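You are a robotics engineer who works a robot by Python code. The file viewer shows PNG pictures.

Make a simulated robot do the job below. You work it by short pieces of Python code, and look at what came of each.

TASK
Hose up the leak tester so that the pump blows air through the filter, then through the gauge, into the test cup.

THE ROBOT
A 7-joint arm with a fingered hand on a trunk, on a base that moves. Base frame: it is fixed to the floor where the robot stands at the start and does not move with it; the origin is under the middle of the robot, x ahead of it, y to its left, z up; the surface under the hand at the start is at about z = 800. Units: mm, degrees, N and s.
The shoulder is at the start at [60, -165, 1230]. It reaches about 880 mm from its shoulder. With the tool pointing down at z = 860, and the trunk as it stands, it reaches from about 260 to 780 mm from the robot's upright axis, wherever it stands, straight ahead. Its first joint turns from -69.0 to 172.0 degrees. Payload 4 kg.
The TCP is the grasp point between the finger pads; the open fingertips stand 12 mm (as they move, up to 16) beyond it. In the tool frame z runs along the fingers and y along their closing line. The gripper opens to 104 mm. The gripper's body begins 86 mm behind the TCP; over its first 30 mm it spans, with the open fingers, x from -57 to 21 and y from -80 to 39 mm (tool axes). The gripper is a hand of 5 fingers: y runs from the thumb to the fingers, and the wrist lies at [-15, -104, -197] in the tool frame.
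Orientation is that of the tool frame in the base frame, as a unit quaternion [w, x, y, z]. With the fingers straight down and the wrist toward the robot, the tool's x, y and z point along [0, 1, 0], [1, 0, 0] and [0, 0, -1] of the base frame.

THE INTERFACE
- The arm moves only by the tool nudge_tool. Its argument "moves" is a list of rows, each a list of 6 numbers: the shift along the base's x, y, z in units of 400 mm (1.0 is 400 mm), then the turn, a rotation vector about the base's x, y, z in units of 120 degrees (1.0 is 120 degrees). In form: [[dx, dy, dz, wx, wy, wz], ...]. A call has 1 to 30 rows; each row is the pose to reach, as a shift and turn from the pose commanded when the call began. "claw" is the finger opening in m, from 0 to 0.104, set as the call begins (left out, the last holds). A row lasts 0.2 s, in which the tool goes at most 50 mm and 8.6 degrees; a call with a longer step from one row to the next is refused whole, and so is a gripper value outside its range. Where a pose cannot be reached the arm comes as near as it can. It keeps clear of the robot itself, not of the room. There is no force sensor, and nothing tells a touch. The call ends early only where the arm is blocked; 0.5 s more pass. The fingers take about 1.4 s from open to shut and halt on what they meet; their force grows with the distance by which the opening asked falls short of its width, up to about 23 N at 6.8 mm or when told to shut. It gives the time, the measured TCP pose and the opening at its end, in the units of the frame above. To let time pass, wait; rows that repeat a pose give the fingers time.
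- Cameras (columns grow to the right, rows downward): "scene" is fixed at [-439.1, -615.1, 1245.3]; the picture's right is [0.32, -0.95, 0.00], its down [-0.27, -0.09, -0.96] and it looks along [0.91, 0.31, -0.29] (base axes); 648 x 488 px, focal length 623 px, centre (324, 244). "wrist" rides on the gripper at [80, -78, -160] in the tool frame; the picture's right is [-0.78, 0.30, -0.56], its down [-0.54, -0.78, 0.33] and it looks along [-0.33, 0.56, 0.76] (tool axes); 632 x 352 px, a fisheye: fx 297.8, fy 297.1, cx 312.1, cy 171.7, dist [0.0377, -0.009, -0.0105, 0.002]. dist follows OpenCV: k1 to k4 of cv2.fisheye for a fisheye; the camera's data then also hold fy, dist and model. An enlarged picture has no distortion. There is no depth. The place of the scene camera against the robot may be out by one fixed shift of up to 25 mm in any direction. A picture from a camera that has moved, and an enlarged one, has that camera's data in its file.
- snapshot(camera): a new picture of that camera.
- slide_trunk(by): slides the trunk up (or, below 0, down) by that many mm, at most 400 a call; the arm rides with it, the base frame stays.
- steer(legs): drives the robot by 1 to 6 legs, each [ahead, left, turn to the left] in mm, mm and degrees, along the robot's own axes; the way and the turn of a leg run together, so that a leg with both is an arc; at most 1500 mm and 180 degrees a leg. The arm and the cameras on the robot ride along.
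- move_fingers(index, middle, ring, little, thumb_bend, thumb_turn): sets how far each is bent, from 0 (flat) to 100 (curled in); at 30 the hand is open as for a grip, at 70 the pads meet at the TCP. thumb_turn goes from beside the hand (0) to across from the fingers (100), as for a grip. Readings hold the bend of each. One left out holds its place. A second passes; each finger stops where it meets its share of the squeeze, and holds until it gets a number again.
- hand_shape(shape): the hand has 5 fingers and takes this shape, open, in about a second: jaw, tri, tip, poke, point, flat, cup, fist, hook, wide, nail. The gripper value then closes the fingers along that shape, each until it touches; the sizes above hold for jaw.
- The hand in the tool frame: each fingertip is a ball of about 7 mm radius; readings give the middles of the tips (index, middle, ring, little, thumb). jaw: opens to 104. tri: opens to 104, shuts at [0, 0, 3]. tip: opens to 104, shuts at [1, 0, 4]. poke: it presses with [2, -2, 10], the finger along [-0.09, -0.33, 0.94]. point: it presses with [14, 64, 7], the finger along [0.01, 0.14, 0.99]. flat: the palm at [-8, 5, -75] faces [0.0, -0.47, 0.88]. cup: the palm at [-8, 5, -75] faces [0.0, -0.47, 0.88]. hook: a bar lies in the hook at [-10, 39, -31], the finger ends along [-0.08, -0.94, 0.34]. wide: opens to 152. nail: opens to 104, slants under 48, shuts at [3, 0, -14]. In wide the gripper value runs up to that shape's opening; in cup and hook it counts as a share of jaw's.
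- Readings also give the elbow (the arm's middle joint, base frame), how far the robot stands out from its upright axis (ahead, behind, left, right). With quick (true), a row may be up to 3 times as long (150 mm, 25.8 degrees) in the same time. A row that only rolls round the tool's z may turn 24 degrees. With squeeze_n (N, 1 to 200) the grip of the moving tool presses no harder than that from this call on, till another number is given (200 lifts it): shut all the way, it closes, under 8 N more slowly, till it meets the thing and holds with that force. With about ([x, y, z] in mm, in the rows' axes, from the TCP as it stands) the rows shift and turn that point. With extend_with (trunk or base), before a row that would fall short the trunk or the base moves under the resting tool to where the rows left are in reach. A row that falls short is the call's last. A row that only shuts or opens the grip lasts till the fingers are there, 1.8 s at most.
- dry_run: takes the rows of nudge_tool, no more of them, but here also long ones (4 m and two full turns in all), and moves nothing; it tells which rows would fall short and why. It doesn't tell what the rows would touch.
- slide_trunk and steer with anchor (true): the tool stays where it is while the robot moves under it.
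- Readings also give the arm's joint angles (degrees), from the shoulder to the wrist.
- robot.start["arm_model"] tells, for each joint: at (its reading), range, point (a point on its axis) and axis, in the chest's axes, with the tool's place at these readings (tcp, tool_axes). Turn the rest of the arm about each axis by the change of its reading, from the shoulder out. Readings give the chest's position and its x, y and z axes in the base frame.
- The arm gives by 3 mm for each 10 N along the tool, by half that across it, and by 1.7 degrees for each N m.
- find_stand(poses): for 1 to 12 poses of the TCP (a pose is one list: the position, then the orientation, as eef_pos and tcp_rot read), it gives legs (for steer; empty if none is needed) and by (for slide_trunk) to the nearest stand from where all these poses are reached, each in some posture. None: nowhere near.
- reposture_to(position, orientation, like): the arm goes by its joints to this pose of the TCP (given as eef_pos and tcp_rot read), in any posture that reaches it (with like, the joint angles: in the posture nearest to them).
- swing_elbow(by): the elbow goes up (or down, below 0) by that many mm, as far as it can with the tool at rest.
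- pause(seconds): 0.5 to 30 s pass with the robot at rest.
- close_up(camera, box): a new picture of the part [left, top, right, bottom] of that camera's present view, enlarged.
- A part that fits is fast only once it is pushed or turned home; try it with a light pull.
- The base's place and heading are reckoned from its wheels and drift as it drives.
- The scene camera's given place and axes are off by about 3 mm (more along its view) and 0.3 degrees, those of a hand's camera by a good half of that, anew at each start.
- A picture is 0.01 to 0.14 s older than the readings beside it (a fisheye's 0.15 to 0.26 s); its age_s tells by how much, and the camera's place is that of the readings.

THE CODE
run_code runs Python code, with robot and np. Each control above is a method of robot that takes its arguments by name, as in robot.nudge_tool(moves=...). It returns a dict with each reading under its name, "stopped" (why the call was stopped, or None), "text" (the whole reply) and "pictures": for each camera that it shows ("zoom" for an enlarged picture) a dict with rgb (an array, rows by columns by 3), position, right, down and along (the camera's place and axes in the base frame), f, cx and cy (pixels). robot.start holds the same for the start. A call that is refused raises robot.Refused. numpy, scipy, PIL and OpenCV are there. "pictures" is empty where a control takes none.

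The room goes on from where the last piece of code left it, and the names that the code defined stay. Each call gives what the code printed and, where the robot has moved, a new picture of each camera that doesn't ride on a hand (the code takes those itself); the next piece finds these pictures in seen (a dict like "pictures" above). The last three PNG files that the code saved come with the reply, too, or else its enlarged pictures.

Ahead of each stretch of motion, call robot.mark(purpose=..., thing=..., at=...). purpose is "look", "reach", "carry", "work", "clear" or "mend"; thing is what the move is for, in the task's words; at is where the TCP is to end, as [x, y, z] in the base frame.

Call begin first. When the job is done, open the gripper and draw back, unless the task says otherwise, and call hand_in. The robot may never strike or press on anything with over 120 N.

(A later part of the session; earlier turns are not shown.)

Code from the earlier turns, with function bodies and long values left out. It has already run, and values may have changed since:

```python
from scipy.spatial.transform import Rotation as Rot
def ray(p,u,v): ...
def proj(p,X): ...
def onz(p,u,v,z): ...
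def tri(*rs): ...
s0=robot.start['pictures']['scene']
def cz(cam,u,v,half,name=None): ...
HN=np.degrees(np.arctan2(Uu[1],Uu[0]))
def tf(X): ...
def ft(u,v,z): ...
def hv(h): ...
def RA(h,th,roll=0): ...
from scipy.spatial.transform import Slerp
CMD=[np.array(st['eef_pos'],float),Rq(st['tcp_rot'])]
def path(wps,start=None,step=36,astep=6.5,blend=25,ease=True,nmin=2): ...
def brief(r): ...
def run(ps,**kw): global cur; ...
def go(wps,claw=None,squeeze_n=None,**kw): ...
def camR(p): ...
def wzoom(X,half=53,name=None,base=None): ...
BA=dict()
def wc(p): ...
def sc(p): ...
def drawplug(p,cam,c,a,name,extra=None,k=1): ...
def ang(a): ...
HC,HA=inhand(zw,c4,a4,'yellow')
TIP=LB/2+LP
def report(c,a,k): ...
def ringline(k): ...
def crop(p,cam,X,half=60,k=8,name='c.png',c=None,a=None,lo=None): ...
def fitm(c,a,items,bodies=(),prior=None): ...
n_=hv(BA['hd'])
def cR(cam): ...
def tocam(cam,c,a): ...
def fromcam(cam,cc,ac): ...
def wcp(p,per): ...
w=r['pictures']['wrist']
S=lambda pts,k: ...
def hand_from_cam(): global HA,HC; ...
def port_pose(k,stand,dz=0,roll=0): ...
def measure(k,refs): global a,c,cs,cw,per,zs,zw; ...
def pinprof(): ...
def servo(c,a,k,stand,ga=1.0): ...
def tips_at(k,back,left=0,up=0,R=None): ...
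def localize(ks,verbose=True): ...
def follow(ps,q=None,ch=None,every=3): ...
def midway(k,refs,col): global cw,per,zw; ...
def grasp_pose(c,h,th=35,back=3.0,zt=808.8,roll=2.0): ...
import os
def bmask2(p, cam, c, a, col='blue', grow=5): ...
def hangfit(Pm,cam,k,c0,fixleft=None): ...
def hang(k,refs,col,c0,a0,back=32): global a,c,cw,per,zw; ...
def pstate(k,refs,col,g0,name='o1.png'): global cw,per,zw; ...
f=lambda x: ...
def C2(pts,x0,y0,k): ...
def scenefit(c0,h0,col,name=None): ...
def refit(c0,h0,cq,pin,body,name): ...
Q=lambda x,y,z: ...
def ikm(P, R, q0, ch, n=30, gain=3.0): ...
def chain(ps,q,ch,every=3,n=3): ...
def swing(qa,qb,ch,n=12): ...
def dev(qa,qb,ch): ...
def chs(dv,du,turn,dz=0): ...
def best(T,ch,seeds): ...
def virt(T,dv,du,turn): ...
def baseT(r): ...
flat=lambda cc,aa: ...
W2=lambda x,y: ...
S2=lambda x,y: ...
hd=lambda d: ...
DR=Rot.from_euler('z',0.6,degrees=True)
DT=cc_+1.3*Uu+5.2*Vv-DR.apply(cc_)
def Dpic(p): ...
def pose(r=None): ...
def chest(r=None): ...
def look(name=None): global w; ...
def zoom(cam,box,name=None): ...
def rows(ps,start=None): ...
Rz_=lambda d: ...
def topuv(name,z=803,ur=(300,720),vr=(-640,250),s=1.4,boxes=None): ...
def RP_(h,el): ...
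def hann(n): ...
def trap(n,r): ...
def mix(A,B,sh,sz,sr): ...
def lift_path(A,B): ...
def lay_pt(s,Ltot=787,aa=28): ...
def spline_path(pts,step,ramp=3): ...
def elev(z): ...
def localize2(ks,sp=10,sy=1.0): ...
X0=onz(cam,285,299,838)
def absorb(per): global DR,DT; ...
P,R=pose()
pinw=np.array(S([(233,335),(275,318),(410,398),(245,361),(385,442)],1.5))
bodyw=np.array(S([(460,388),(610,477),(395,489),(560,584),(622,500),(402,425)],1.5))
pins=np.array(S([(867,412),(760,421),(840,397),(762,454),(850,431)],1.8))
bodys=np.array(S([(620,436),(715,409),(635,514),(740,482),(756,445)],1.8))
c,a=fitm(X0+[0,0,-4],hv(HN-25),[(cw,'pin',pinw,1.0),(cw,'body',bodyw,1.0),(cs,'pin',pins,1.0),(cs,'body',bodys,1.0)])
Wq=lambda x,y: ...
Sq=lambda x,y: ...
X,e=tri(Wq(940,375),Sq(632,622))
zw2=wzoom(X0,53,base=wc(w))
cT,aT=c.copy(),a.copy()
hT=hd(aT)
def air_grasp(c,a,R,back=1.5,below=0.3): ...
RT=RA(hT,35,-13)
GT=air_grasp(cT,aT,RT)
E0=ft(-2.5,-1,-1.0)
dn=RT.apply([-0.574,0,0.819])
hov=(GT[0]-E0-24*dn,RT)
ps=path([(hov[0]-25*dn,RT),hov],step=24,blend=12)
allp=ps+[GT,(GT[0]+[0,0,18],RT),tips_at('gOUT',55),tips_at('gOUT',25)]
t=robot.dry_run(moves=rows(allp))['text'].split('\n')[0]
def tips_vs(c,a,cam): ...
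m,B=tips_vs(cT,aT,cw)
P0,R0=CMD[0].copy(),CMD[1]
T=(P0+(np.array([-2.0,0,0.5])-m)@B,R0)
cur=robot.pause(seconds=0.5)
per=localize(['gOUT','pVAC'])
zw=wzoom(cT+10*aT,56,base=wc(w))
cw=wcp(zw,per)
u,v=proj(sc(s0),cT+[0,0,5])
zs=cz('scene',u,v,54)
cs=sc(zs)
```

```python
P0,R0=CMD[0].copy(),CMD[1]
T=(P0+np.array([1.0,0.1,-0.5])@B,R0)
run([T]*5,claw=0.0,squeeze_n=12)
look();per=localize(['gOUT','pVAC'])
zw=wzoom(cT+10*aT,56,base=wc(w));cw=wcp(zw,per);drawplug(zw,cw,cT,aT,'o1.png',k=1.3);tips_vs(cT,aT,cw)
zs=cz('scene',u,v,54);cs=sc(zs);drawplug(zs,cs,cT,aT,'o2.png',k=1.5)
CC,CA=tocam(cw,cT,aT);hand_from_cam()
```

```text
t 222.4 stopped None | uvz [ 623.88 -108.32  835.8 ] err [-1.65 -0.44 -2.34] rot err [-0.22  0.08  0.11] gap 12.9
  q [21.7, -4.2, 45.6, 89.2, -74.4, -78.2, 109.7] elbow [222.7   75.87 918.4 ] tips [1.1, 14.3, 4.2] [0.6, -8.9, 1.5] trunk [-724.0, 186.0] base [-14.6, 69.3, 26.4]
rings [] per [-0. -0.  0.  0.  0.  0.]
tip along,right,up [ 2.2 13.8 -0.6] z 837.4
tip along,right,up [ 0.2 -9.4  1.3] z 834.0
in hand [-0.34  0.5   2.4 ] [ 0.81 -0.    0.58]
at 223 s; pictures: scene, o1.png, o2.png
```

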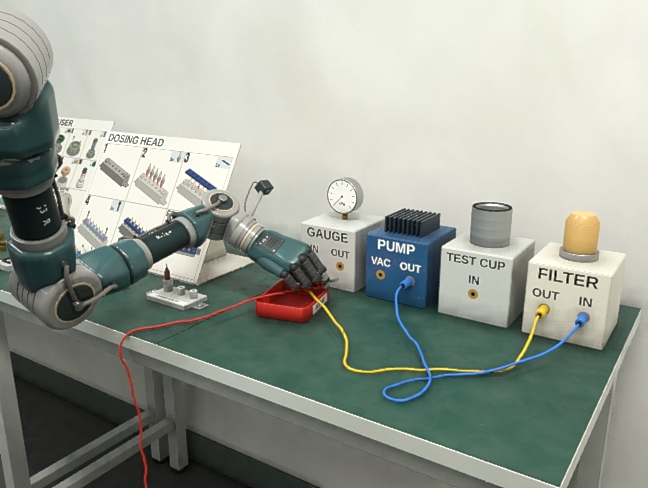

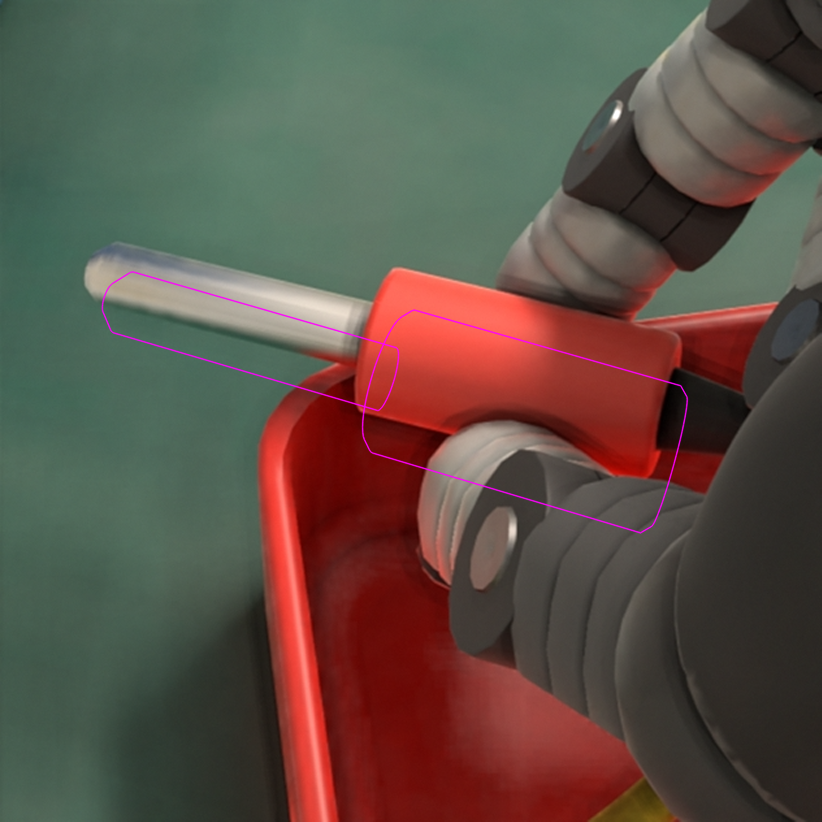

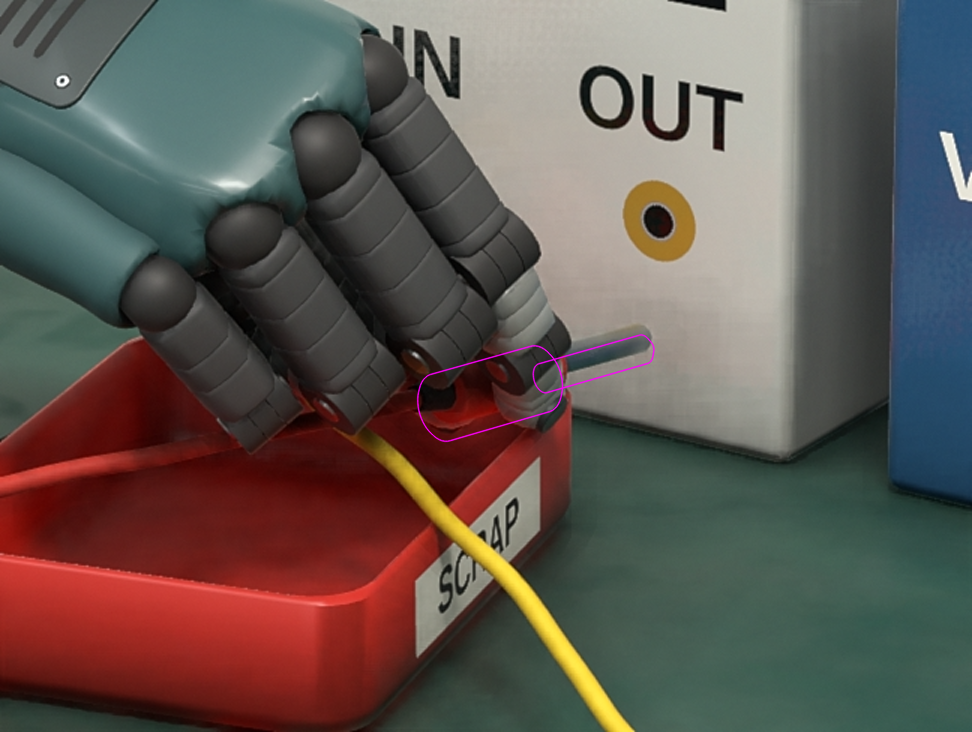

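```python
cw=wcp(zw,np.array([-1.5,-1,0.3,-0.05,0.1,0.05]))
c,a=fitm(cT+[0,0,3],aT,[(cw,'pin',np.array(S([(84,277),(125,243),(368,302),(103,302),(350,359)],1.3)),1.0),(cw,'body',np.array(S([(410,270),(660,328),(357,395),(372,312),(382,418)],1.3)),1.0),(cs,'pin',np.array(S([(649,337),(570,344),(633,324),(570,375),(638,355)],1.5)),1.0),(cs,'body',np.array(S([(450,430)],1.5)),1.0)])
print(tf(c),ang(a)-[HN,0]);tips_vs(c,a,cw);CC,CA=tocam(cw,c,a);hand_from_cam()
P0,R0=CMD[0].copy(),CMD[1]
Pe=(c+TIP*a)-pose()[1].apply(HC+TIP*HA);eP=Pe-P0;print(tf(eP))
Pf,Rf=port_pose('gOUT',10);Pf=Pf-eP*[1,1,0.5]
robot.mark(purpose='carry',thing='red hose plug to gauge OUT',at=[float(x) for x in port_pose('gOUT',-9)[0]])
go([(P0+[0,0,12]+2*n_,Slerp([0,1],Rot.concatenate([R0,Rf]))([0.2])[0]),(Pf,Rf)],step=10,astep=4.5,blend=5)
cur=robot.pause(seconds=0.5)
measure('gOUT',['gOUT','pVAC']);os.remove('w.png');tips_vs(c,a,cw);crop(zs,cs,c+15*a,90,5,'o3.png');
```

```text
res [-0.6 -0.7 -0.8 -0.9 -3.6]
   res [-0.9  0.7  0.5  0.9  2.2]
   res [-5.4  0.2 -2.4 -0.9  3.1]
   res [2.7]
[ 625.23 -115.57  837.99] [-11.75   1.62]
tip along,right,up [-0.4 10.2 -2.5] z 837.9
tip along,right,up [ -0.7 -13.1  -0.5] z 834.4
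in hand [2.21 4.15 1.91] [ 0.84 -0.07  0.53]
[-1.94 -2.89 -0.86]
t 224.5 stopped None | uvz [639.22 -99.56 850.1 ] err [-2.21  0.55 -2.28] rot err [ 0.03 -0.02  0.06] gap 13.0
  q [12.8, 5.7, 38.5, 99.6, -43.7, -85.3, 99.4] elbow [218.86   8.31 905.4 ] tips [2.0, 14.1, 2.7] [1.5, -9.3, 2.6] trunk [-724.0, 186.0] base [-14.6, 69.4, 26.4]
rings [] per [ 0.  0. -0.  0. -0. -0.]
tip rel port (in,left,up) [-9.06  3.28 -0.39] body [-52.26   3.21  -0.41] yaw,pitch [0.09 0.03]
tip along,right,up [-0.8 10.2 -0.5] z 850.7
tip along,right,up [  0.4 -13.2  -0.7] z 850.4
crop origin 210 169 k 5
at 225 s; pictures: scene, o1.png, o2.png, o3.png
```

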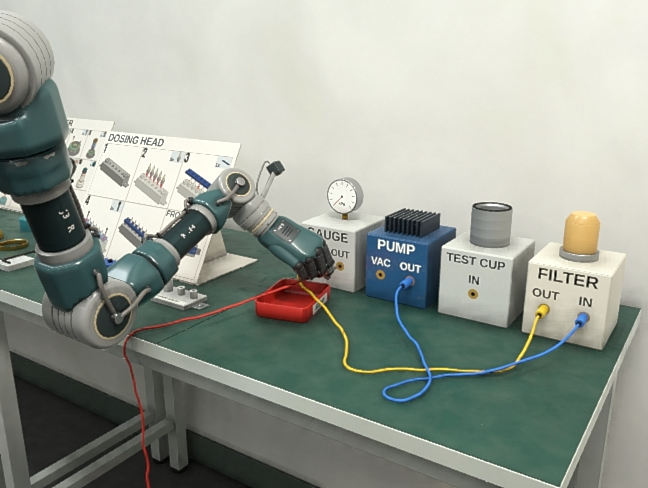

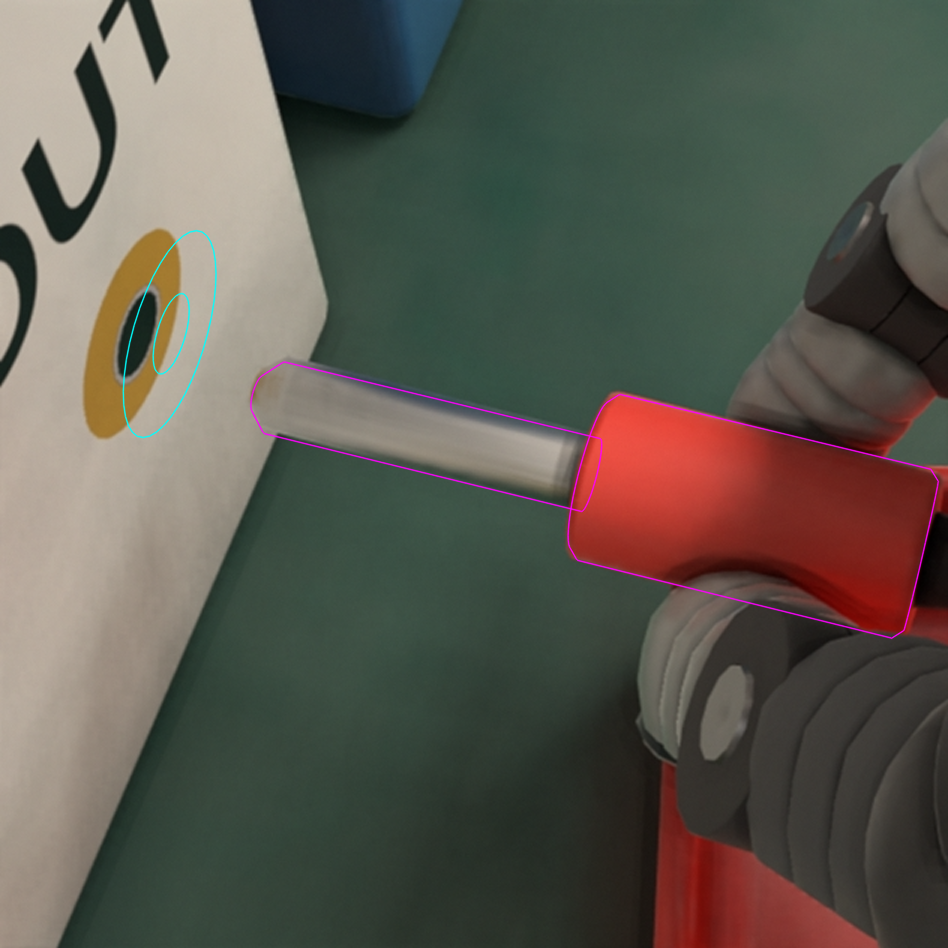

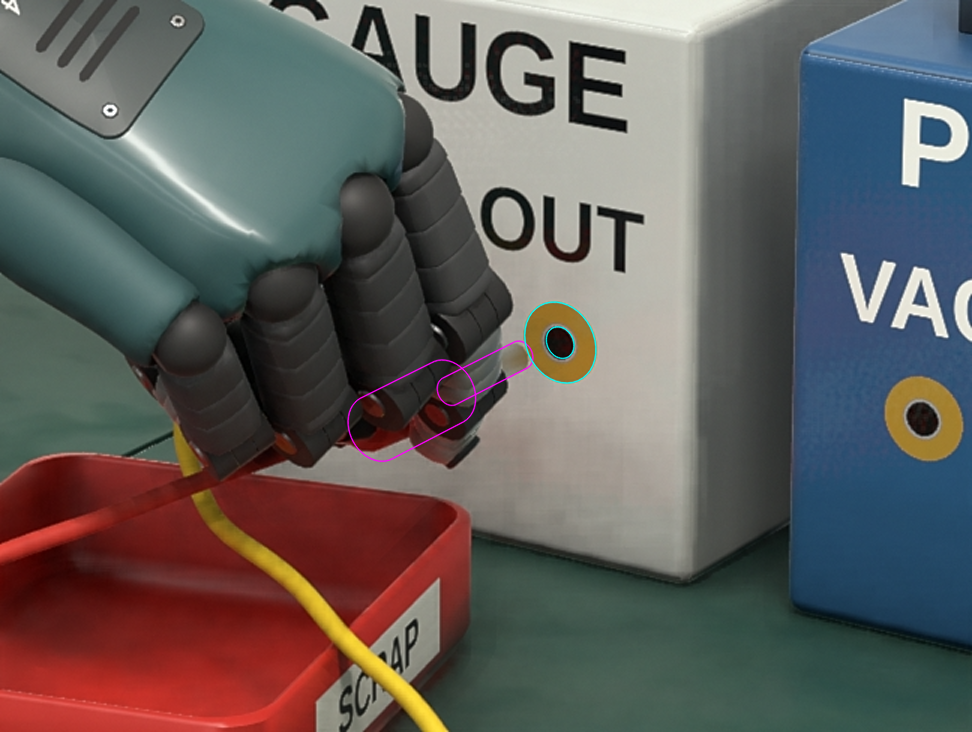

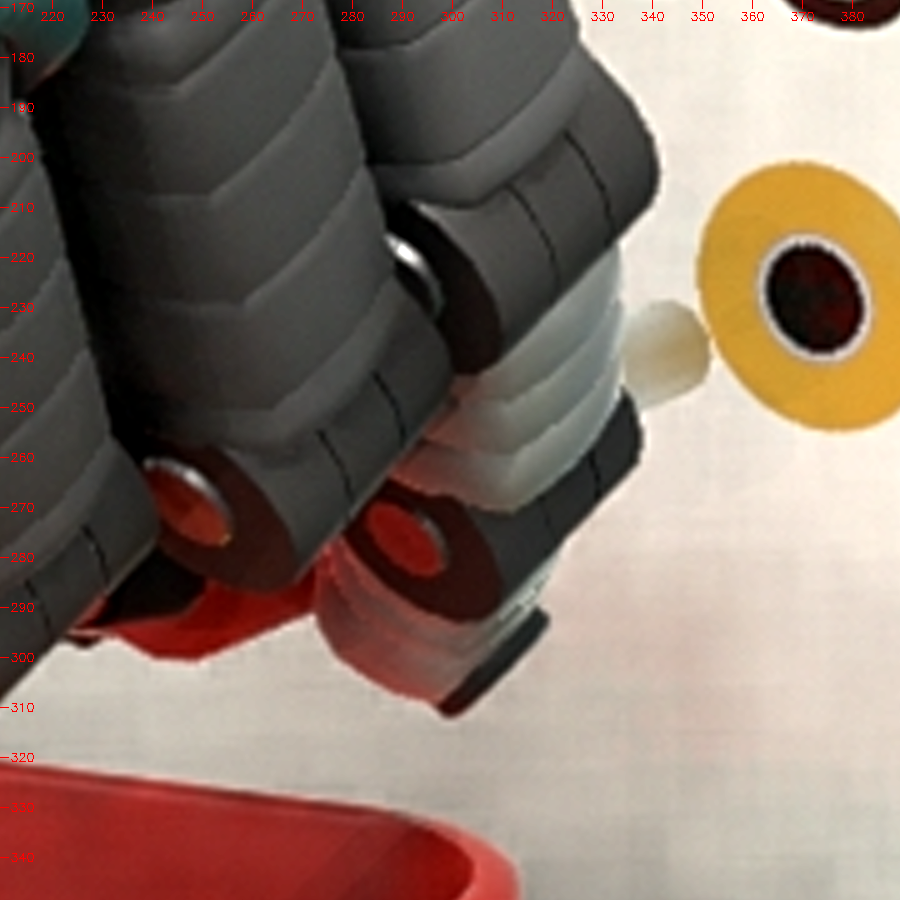

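```python
per=localize2(['gOUT','pVAC','cIN'],sp=3,sy=0.15);cw=wcp(zw,per)
c,a=fromcam(cw,CC,CA)
items=[(cw,'pin',np.array(S([(249,398),(295,358),(430,395),(582,435),(268,435),(420,470),(565,505)],1.5)),1.0),(cw,'body',np.array(S([(625,393),(760,426),(920,466),(568,540),(590,562),(880,634),(588,440)],1.5)),1.0),
 (cs,'pin',C2([(711,350),(660,300),(630,305),(650,409),(690,393)],210,169,5),1.0),(cs,'body',C2([(180,660),(250,638),(305,614),(120,648)],210,169,5),1.0)]
c,a=fitm(c,a,items);report(c,a,'gOUT');tips_vs(c,a,cw)
drawplug(zw,cw,c,a,'o1.png',k=1.5,extra=ringline('gOUT'));drawplug(zs,cs,c,a,'o2.png',k=1.5,extra=ringline('gOUT'))
CC,CA=tocam(cw,c,a);hand_from_cam()
```

```text
rings [('gOUT', 48, 0.25), ('pVAC', 48, 0.41), ('cIN', 48, 0.32)] per [-3.32  0.74  0.14 -0.1   0.06  0.11]
   res [ 2.8  2.3 -0.3 -2.   2.4  0.1 -0.6]
   res [ 0.2 -0.1 -0.7 -1.5 -0.3 -1.3 -2.7]
   res [2.6 0.  0.  1.3 1.8]
   res [-1.3 -1.  -1.   0.8]
tip rel port (in,left,up) [-12.58   2.82   0.22] body [-55.75   3.55   1.78] yaw,pitch [-0.97 -2.07]
tip along,right,up [-0.3 11.  -2.4] z 851.0
tip along,right,up [  0.4 -12.4  -2.6] z 850.7
in hand [3.14 3.14 0.6 ] [ 0.82 -0.05  0.56]
at 226 s; pictures: o1.png, o2.png
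```

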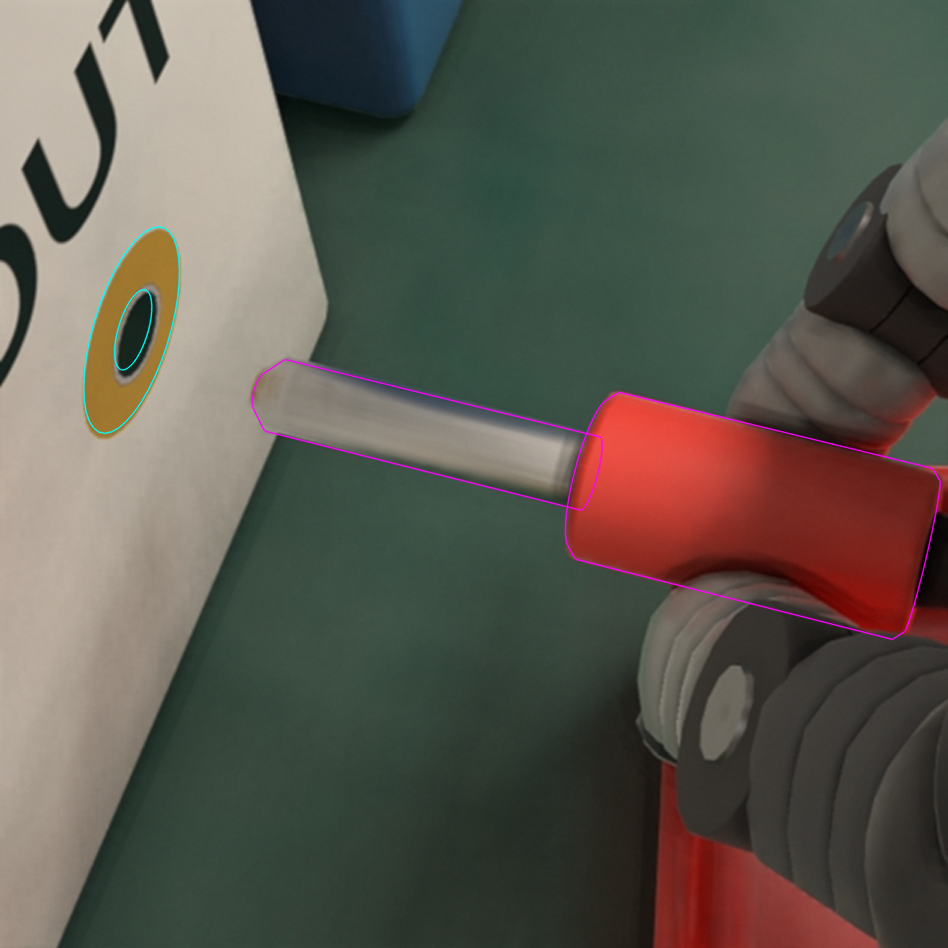

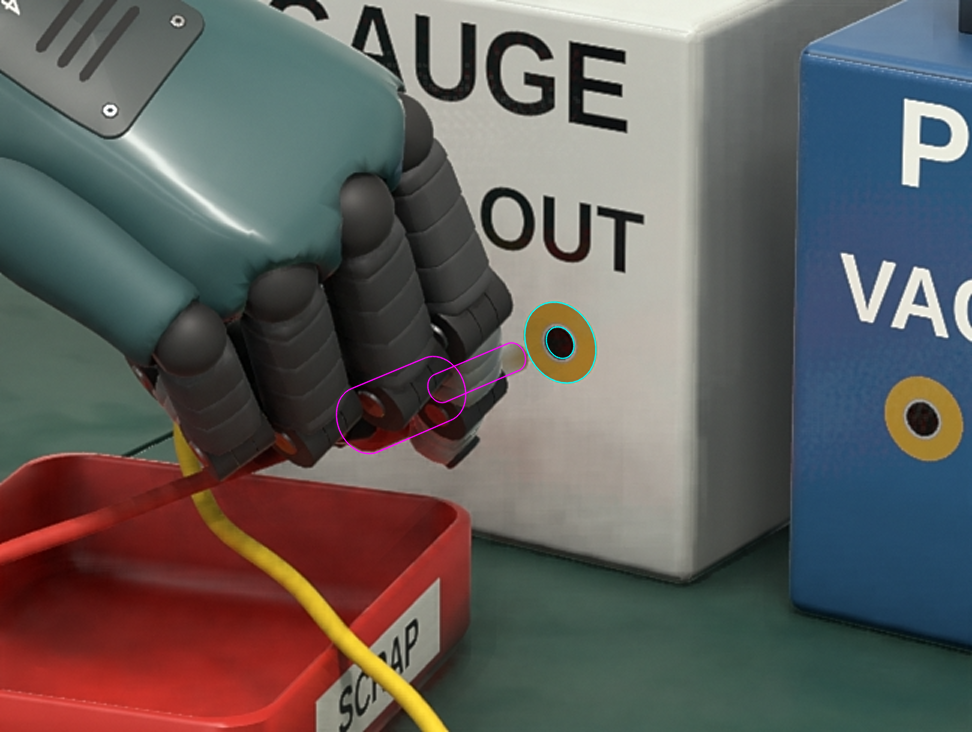

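```python
T=servo(c,a,'gOUT',3.0,ga=0.75)
go([T],step=6)
sh=np.array([-2.6,0.5,0]);DT=DT+sh;CMD[0]=CMD[0]+sh
cur=robot.pause(seconds=0.5)
def measure(k,refs):
    global zw,cw,zs,cs,c,a,per
    look();per=localize2(refs,sp=1.2,sy=0.12);c,a=fromcam(wcp(w,per),CC,CA)
    zw=wzoom(c+22*a,56,base=wc(w));cw=wcp(zw,per)
    u,v=proj(sc(s0),c+30*a);zs=cz('scene',min(u,593),v,54);cs=sc(zs)
    report(c,a,k)
    drawplug(zw,cw,c,a,'o1.png',k=1.5,extra=ringline(k));drawplug(zs,cs,c,a,'o2.png',k=1.5,extra=ringline(k))
measure('gOUT',['gOUT','pVAC']);crop(zs,cs,c+15*a,90,5,'o3.png',c,a);
```

```text
in hand [3.14 3.14 0.6 ] [ 0.82 -0.05  0.56]
t 227.4 stopped None | uvz [ 647.19 -104.43  849.3 ] err [-3.78 -0.91 -1.62] rot err [ 0.01  0.12 -0.01] gap 12.0
  q [9.5, 10.8, 34.5, 98.4, -38.7, -86.9, 104.5] elbow [224.23 -30.96 905.4 ] tips [0.5, 14.0, 3.8] [1.0, -9.7, 2.9] trunk [-724.0, 186.0] base [-14.6, 69.4, 26.4]
rings [('gOUT', 48, 0.22), ('pVAC', 48, 0.47)] per [ 1.22 -0.79  1.1  -0.11 -0.03  0.05]
tip rel port (in,left,up) [-3.13 -2.19 -0.26] body [-46.32  -1.91   0.32] yaw,pitch [-0.37 -0.77]
crop origin 210 168 k 5
at 228 s; pictures: scene, o1.png, o2.png, o3.png
```

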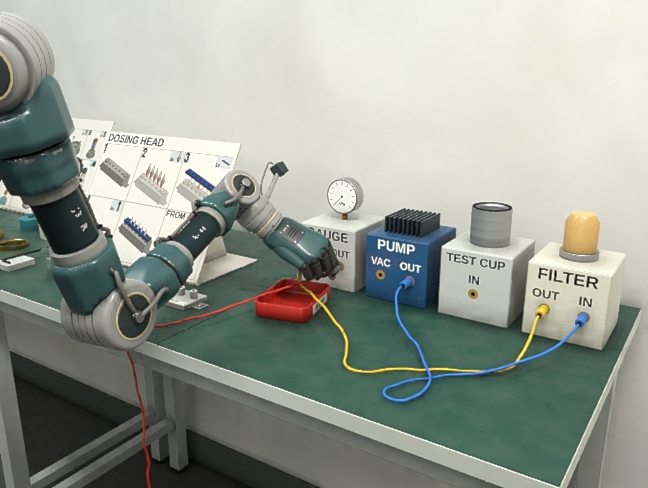

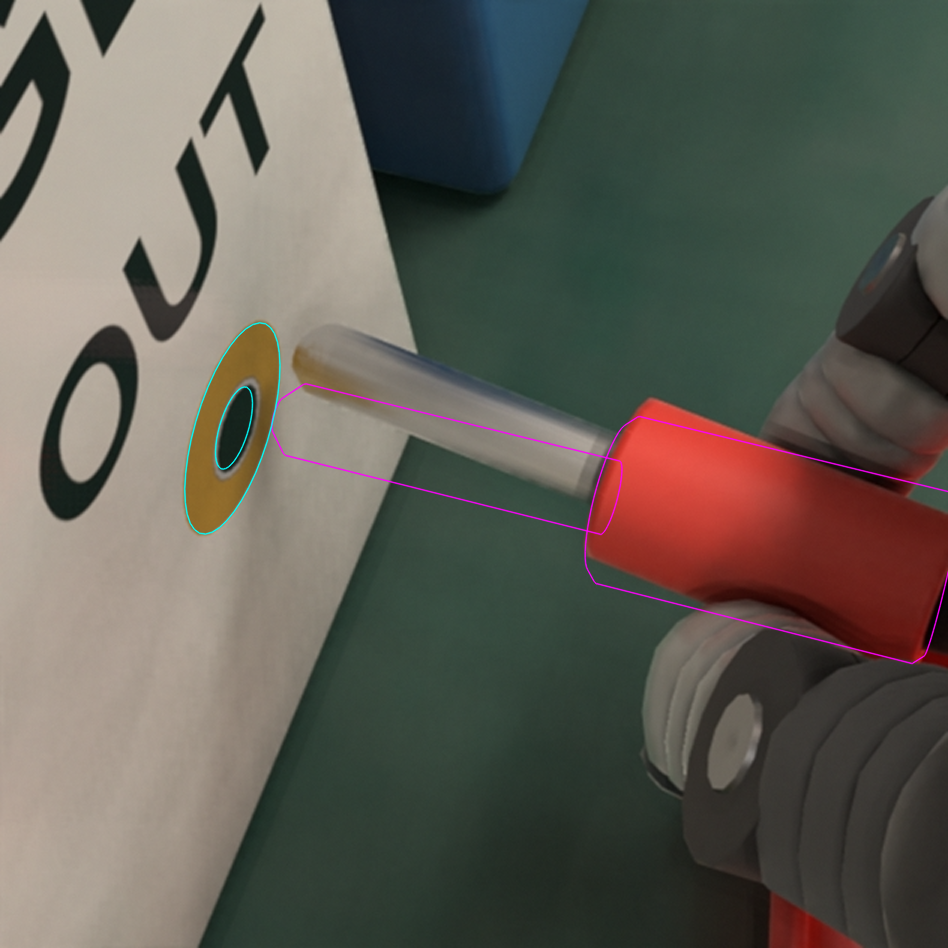

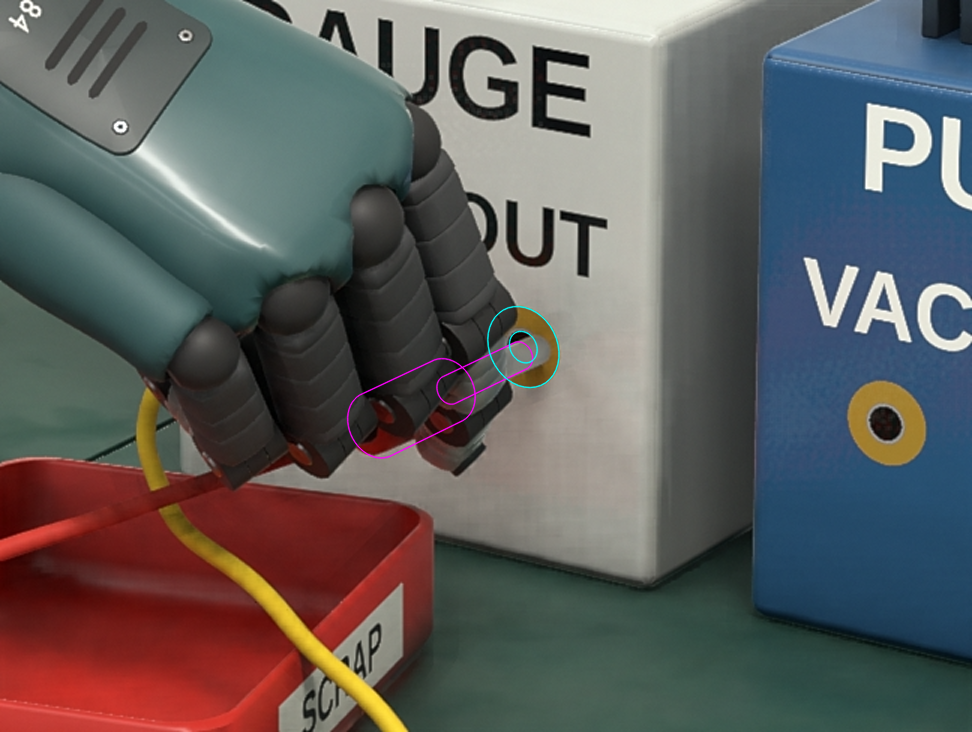

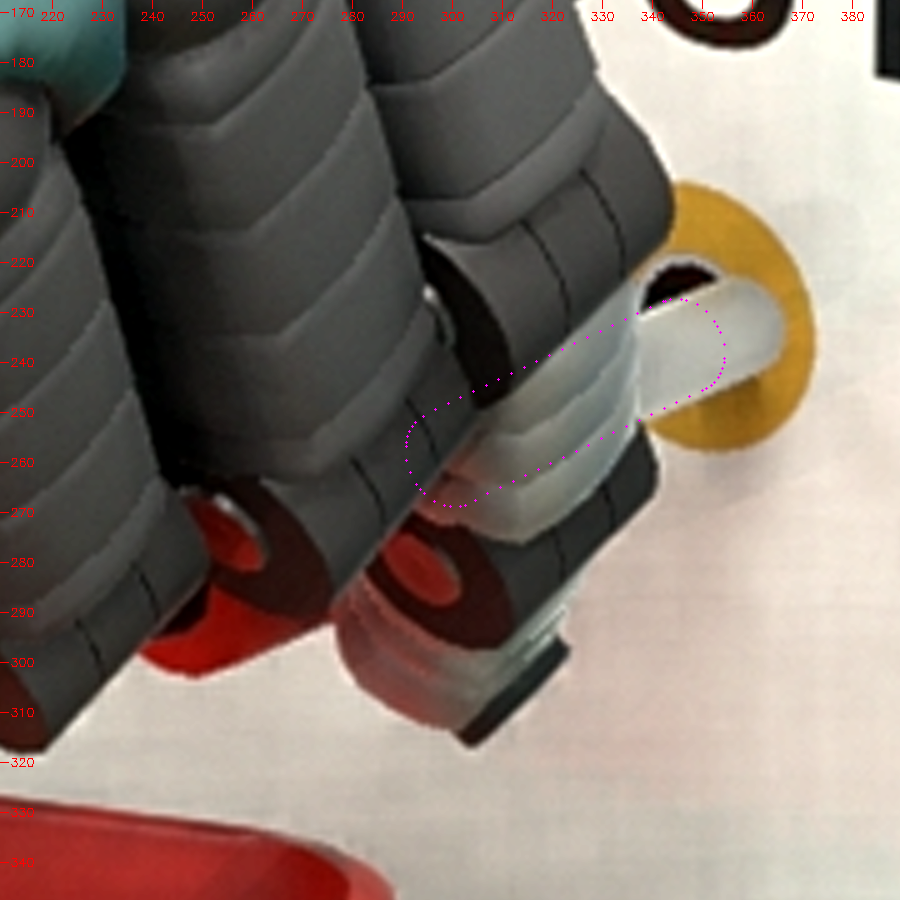

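```python
items=[(cw,'pin',np.array(S([(293,360),(345,326),(480,379),(610,430),(310,397),(450,450),(580,496)],1.5)),1.0),(cw,'body',np.array(S([(660,402),(760,441),(930,507),(586,540),(600,562),(880,653),(615,440)],1.5)),1.0),
 (cs,'pin',C2([(787,330),(650,317),(725,279),(650,415),(750,379)],210,168,5),1.0),(cs,'body',C2([(190,677),(260,652),(325,622),(150,661)],210,168,5),1.0)]
c,a=fitm(c,a,items);report(c,a,'gOUT');tips_vs(c,a,cw)
drawplug(zw,cw,c,a,'o1.png',k=1.2,extra=ringline('gOUT'))
CC,CA=tocam(cw,c,a)
T=servo(c,a,'gOUT',2.5,ga=0.9);print(tf(T[0]-CMD[0]),np.degrees((T[1]*CMD[1].inv()).as_rotvec()))
```

```text
res [ 0.5  2.3  0.9 -0.2  0.8  0.3 -2.1]
   res [-2.9 -3.9 -5.4 -0.1  1.7 -9.2 -0.6]
   res [ 1.9 -0.7  0.4 -0.8  0.7]
   res [ 0.  -1.6 -1.8  0.8]
tip rel port (in,left,up) [-3.52 -7.08  2.21] body [-46.41  -2.03   1.03] yaw,pitch [-6.71  1.56]
tip along,right,up [ 0.5 10.4 -4.9] z 847.6
tip along,right,up [ -1.  -13.3  -3.9] z 848.6
in hand [ 3.27  3.63 -0.31] [0.84 0.06 0.53]
[ 0.28  2.28 -1.09] [0.37 1.36 6.03]
at 228 s; pictures: o1.png
```

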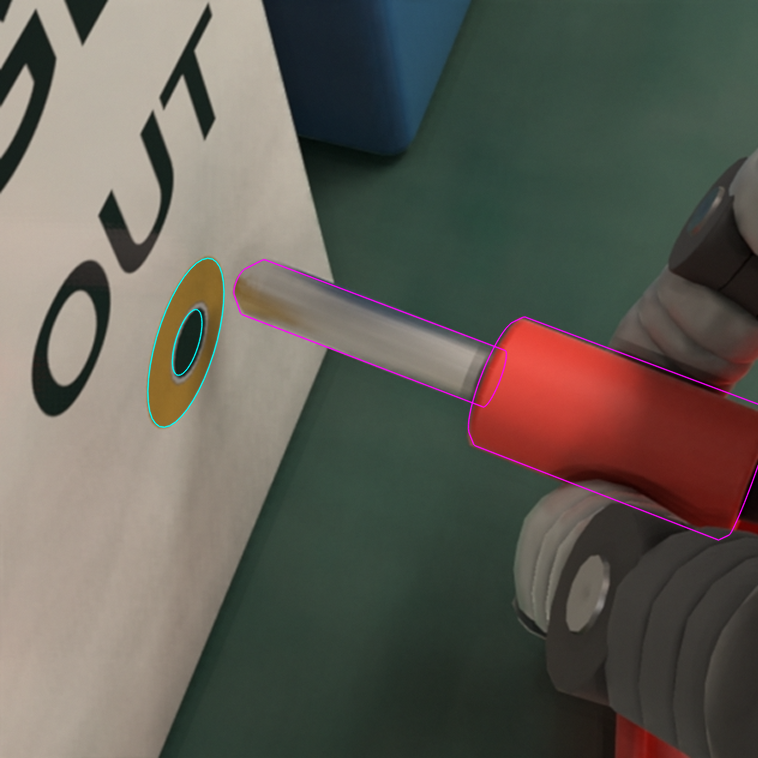

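```python
go([T],step=6,astep=4)
cur=robot.pause(seconds=0.5)
measure('gOUT',['gOUT','pVAC']);crop(zs,cs,c+15*a,90,5,'o3.png',c,a);os.remove('o2.png')
```

```text
t 232.0 stopped None | uvz [ 645.14 -103.02  849.  ] err [-3.47 -1.58 -0.83] rot err [-0.16 -0.05 -0.1 ] gap 11.6
  q [6.6, 12.7, 33.7, 100.3, -33.2, -85.8, 100.6] elbow [221.79 -48.3  904.1 ] tips [0.7, 13.6, 2.7] [-0.1, -8.5, 2.8] trunk [-724.0, 186.0] base [-14.6, 69.4, 26.4]
rings [('gOUT', 42, 0.26), ('pVAC', 48, 0.41)] per [ 2.21 -0.52  0.44 -0.06 -0.05  0.15]
tip rel port (in,left,up) [-2.56  0.17  1.27] body [-45.75   0.77   0.83] yaw,pitch [-0.79  0.58]
crop origin 210 169 k 5
at 233 s; pictures: scene, o1.png, o3.png
```

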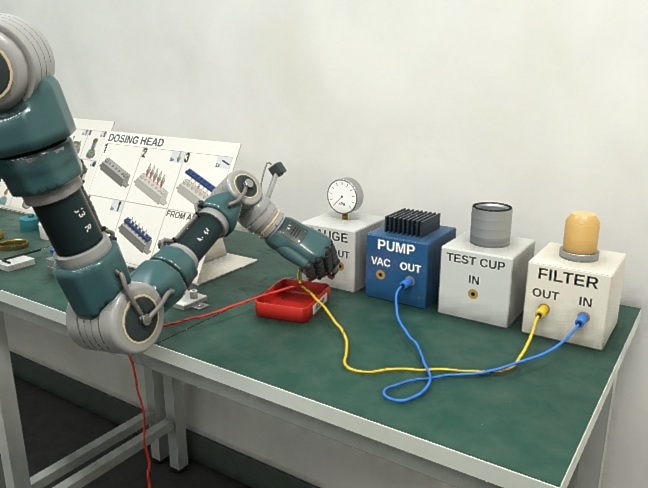

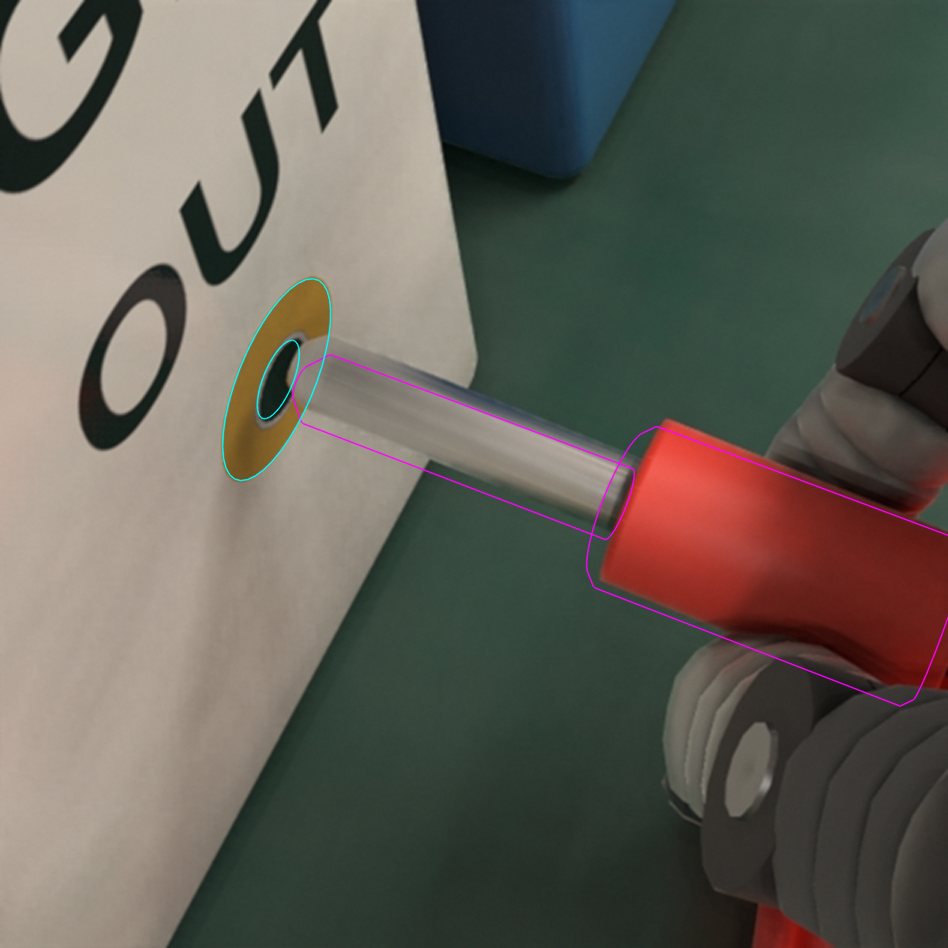

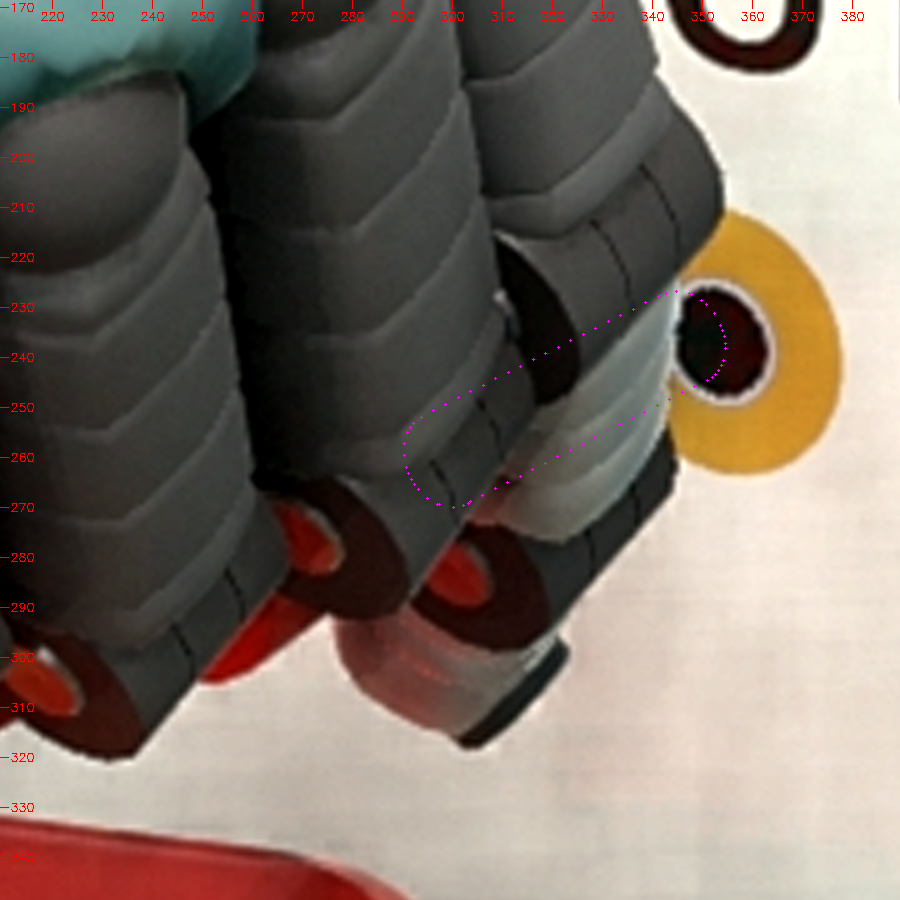

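```python
items=[(cw,'pin',np.array(S([(288,368),(338,336),(480,391),(630,456),(308,407),(440,465),(603,527)],1.5)),1.0),(cw,'body',np.array(S([(680,424),(760,455),(930,522),(635,488),(606,565),(622,589),(700,623)],1.5)),1.0),
 (cs,'body',C2([(218,683),(270,655),(325,620)],210,169,5),1.0)]
c,a=fitm(c,a,items);report(c,a,'gOUT');tips_vs(c,a,cw)
drawplug(zw,cw,c,a,'o1.png',k=1.2,extra=ringline('gOUT'));crop(zs,cs,c+15*a,90,4,'o2.png',c,a)
CC,CA=tocam(cw,c,a)
T=servo(c,a,'gOUT',2.0,ga=0.9);print(tf(T[0]-CMD[0]),np.degrees((T[1]*CMD[1].inv()).as_rotvec()))
look();z2=wzoom(c+22*a,56,base=wc(w));drawplug(z2,wcp(z2,per),*fromcam(wcp(z2,per),CC,CA),'o3.png',k=1.2)
```

```text
res [ 0.2 -0.1  1.4 -0.9 -0.9  1.6 -0.8]
   res [-1.4 -0.6  1.   0.5 -0.9 -0.8  0.5]
   res [-0.7 -0.8  1.5]
tip rel port (in,left,up) [-5.31  3.36 12.07] body [-47.66   1.53   3.73] yaw,pitch [ 2.47 11.13]
tip along,right,up [-0.1 10.8 -6.9] z 848.4
tip along,right,up [ -1.4 -11.6  -6.9] z 848.2
crop origin 202 153 k 4
in hand [ 3.41  2.82 -3.7 ] [0.93 0.01 0.37]
[ 1.74 -1.67 -4.37] [ 2.61  9.61 -2.18]
at 233 s; pictures: o1.png, o2.png, o3.png
```

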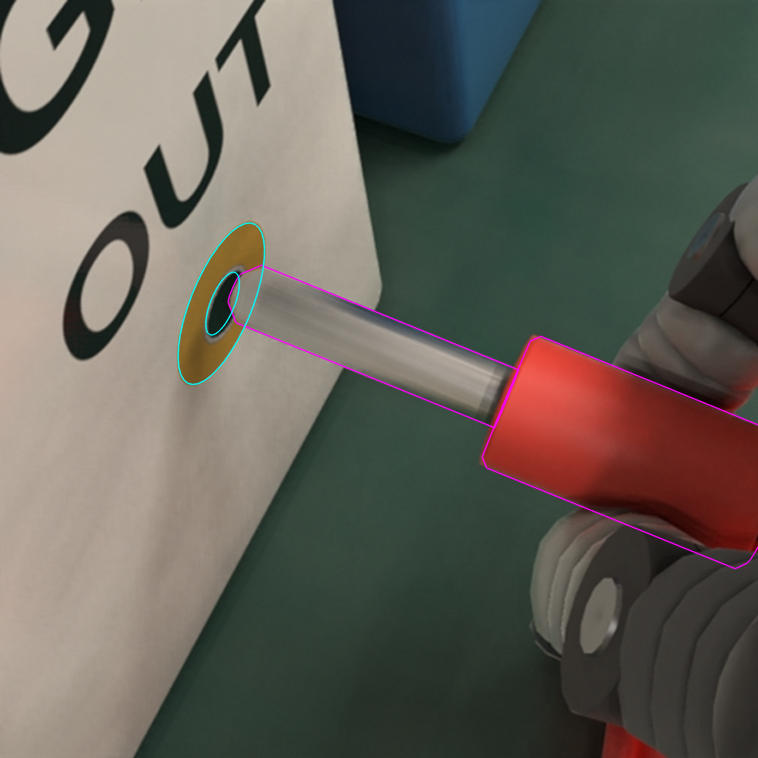

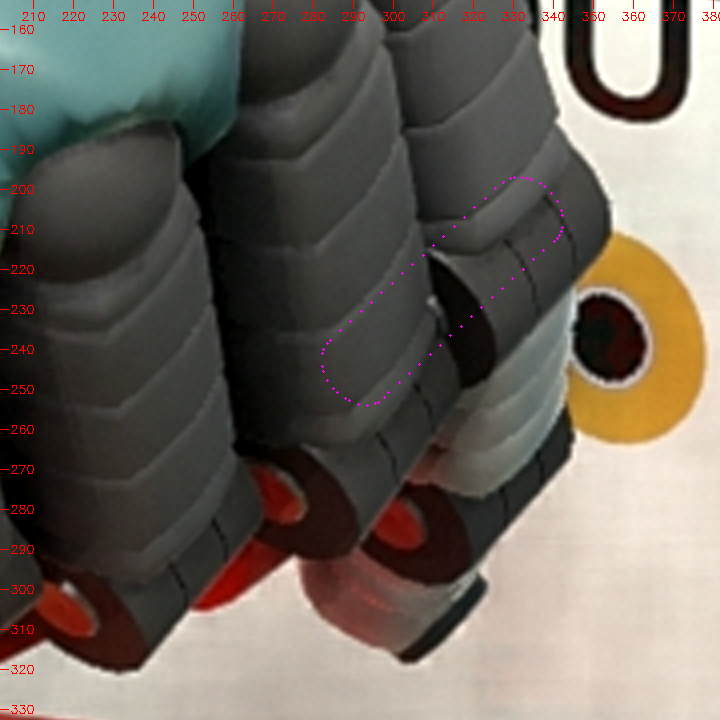

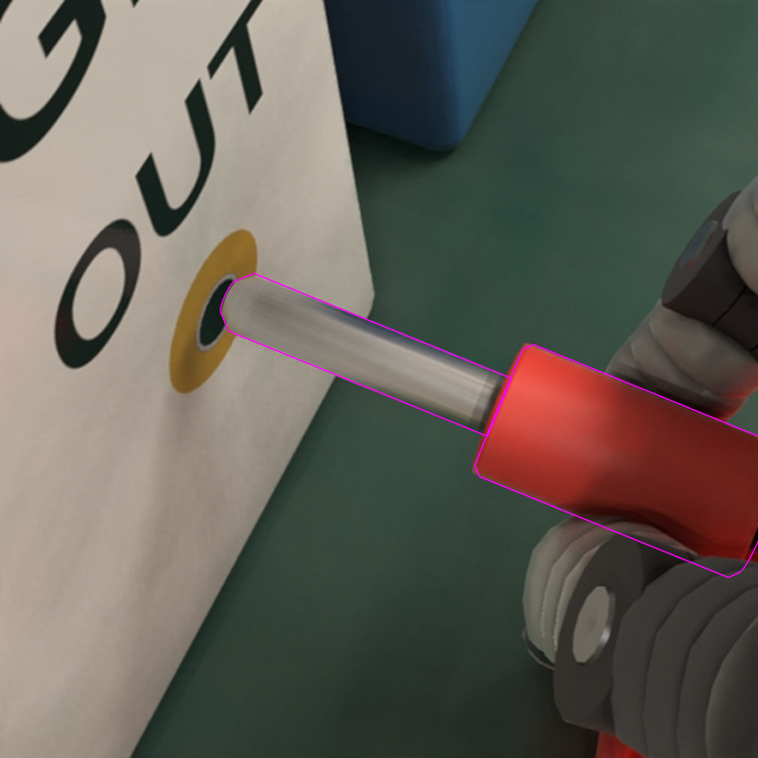

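```python
T=servo(c,a,'gOUT',2.5,ga=0.9)
go([T],step=6,astep=4.5)
cur=robot.pause(seconds=0.5)
measure('gOUT',['gOUT','pVAC']);crop(zs,cs,c+15*a,90,5,'o3.png',c,a);os.remove('o2.png')
```

```text
in hand [ 3.41  2.82 -3.7 ] [0.93 0.01 0.37]
t 233.6 stopped None | uvz [ 647.5  -104.45  844.3 ] err [-2.35 -1.33 -1.16] rot err [ 0.08  0.04 -0.1 ] gap 11.4
  q [12.4, 15.6, 33.6, 94.3, -33.0, -94.6, 94.9] elbow [255.98 -37.99 914.9 ] tips [1.4, 12.5, 3.1] [-0.5, -7.6, 2.1] trunk [-724.0, 186.0] base [-14.6, 69.4, 26.4]
rings [('gOUT', 48, 0.25), ('pVAC', 48, 0.37)] per [ 0.83 -0.56  0.03 -0.01 -0.01  0.07]
tip rel port (in,left,up) [-2.19 -0.15 -1.26] body [-45.39  -0.35  -2.02] yaw,pitch [0.25 1.  ]
crop origin 211 170 k 5
at 235 s; pictures: scene, o1.png, o3.png
```

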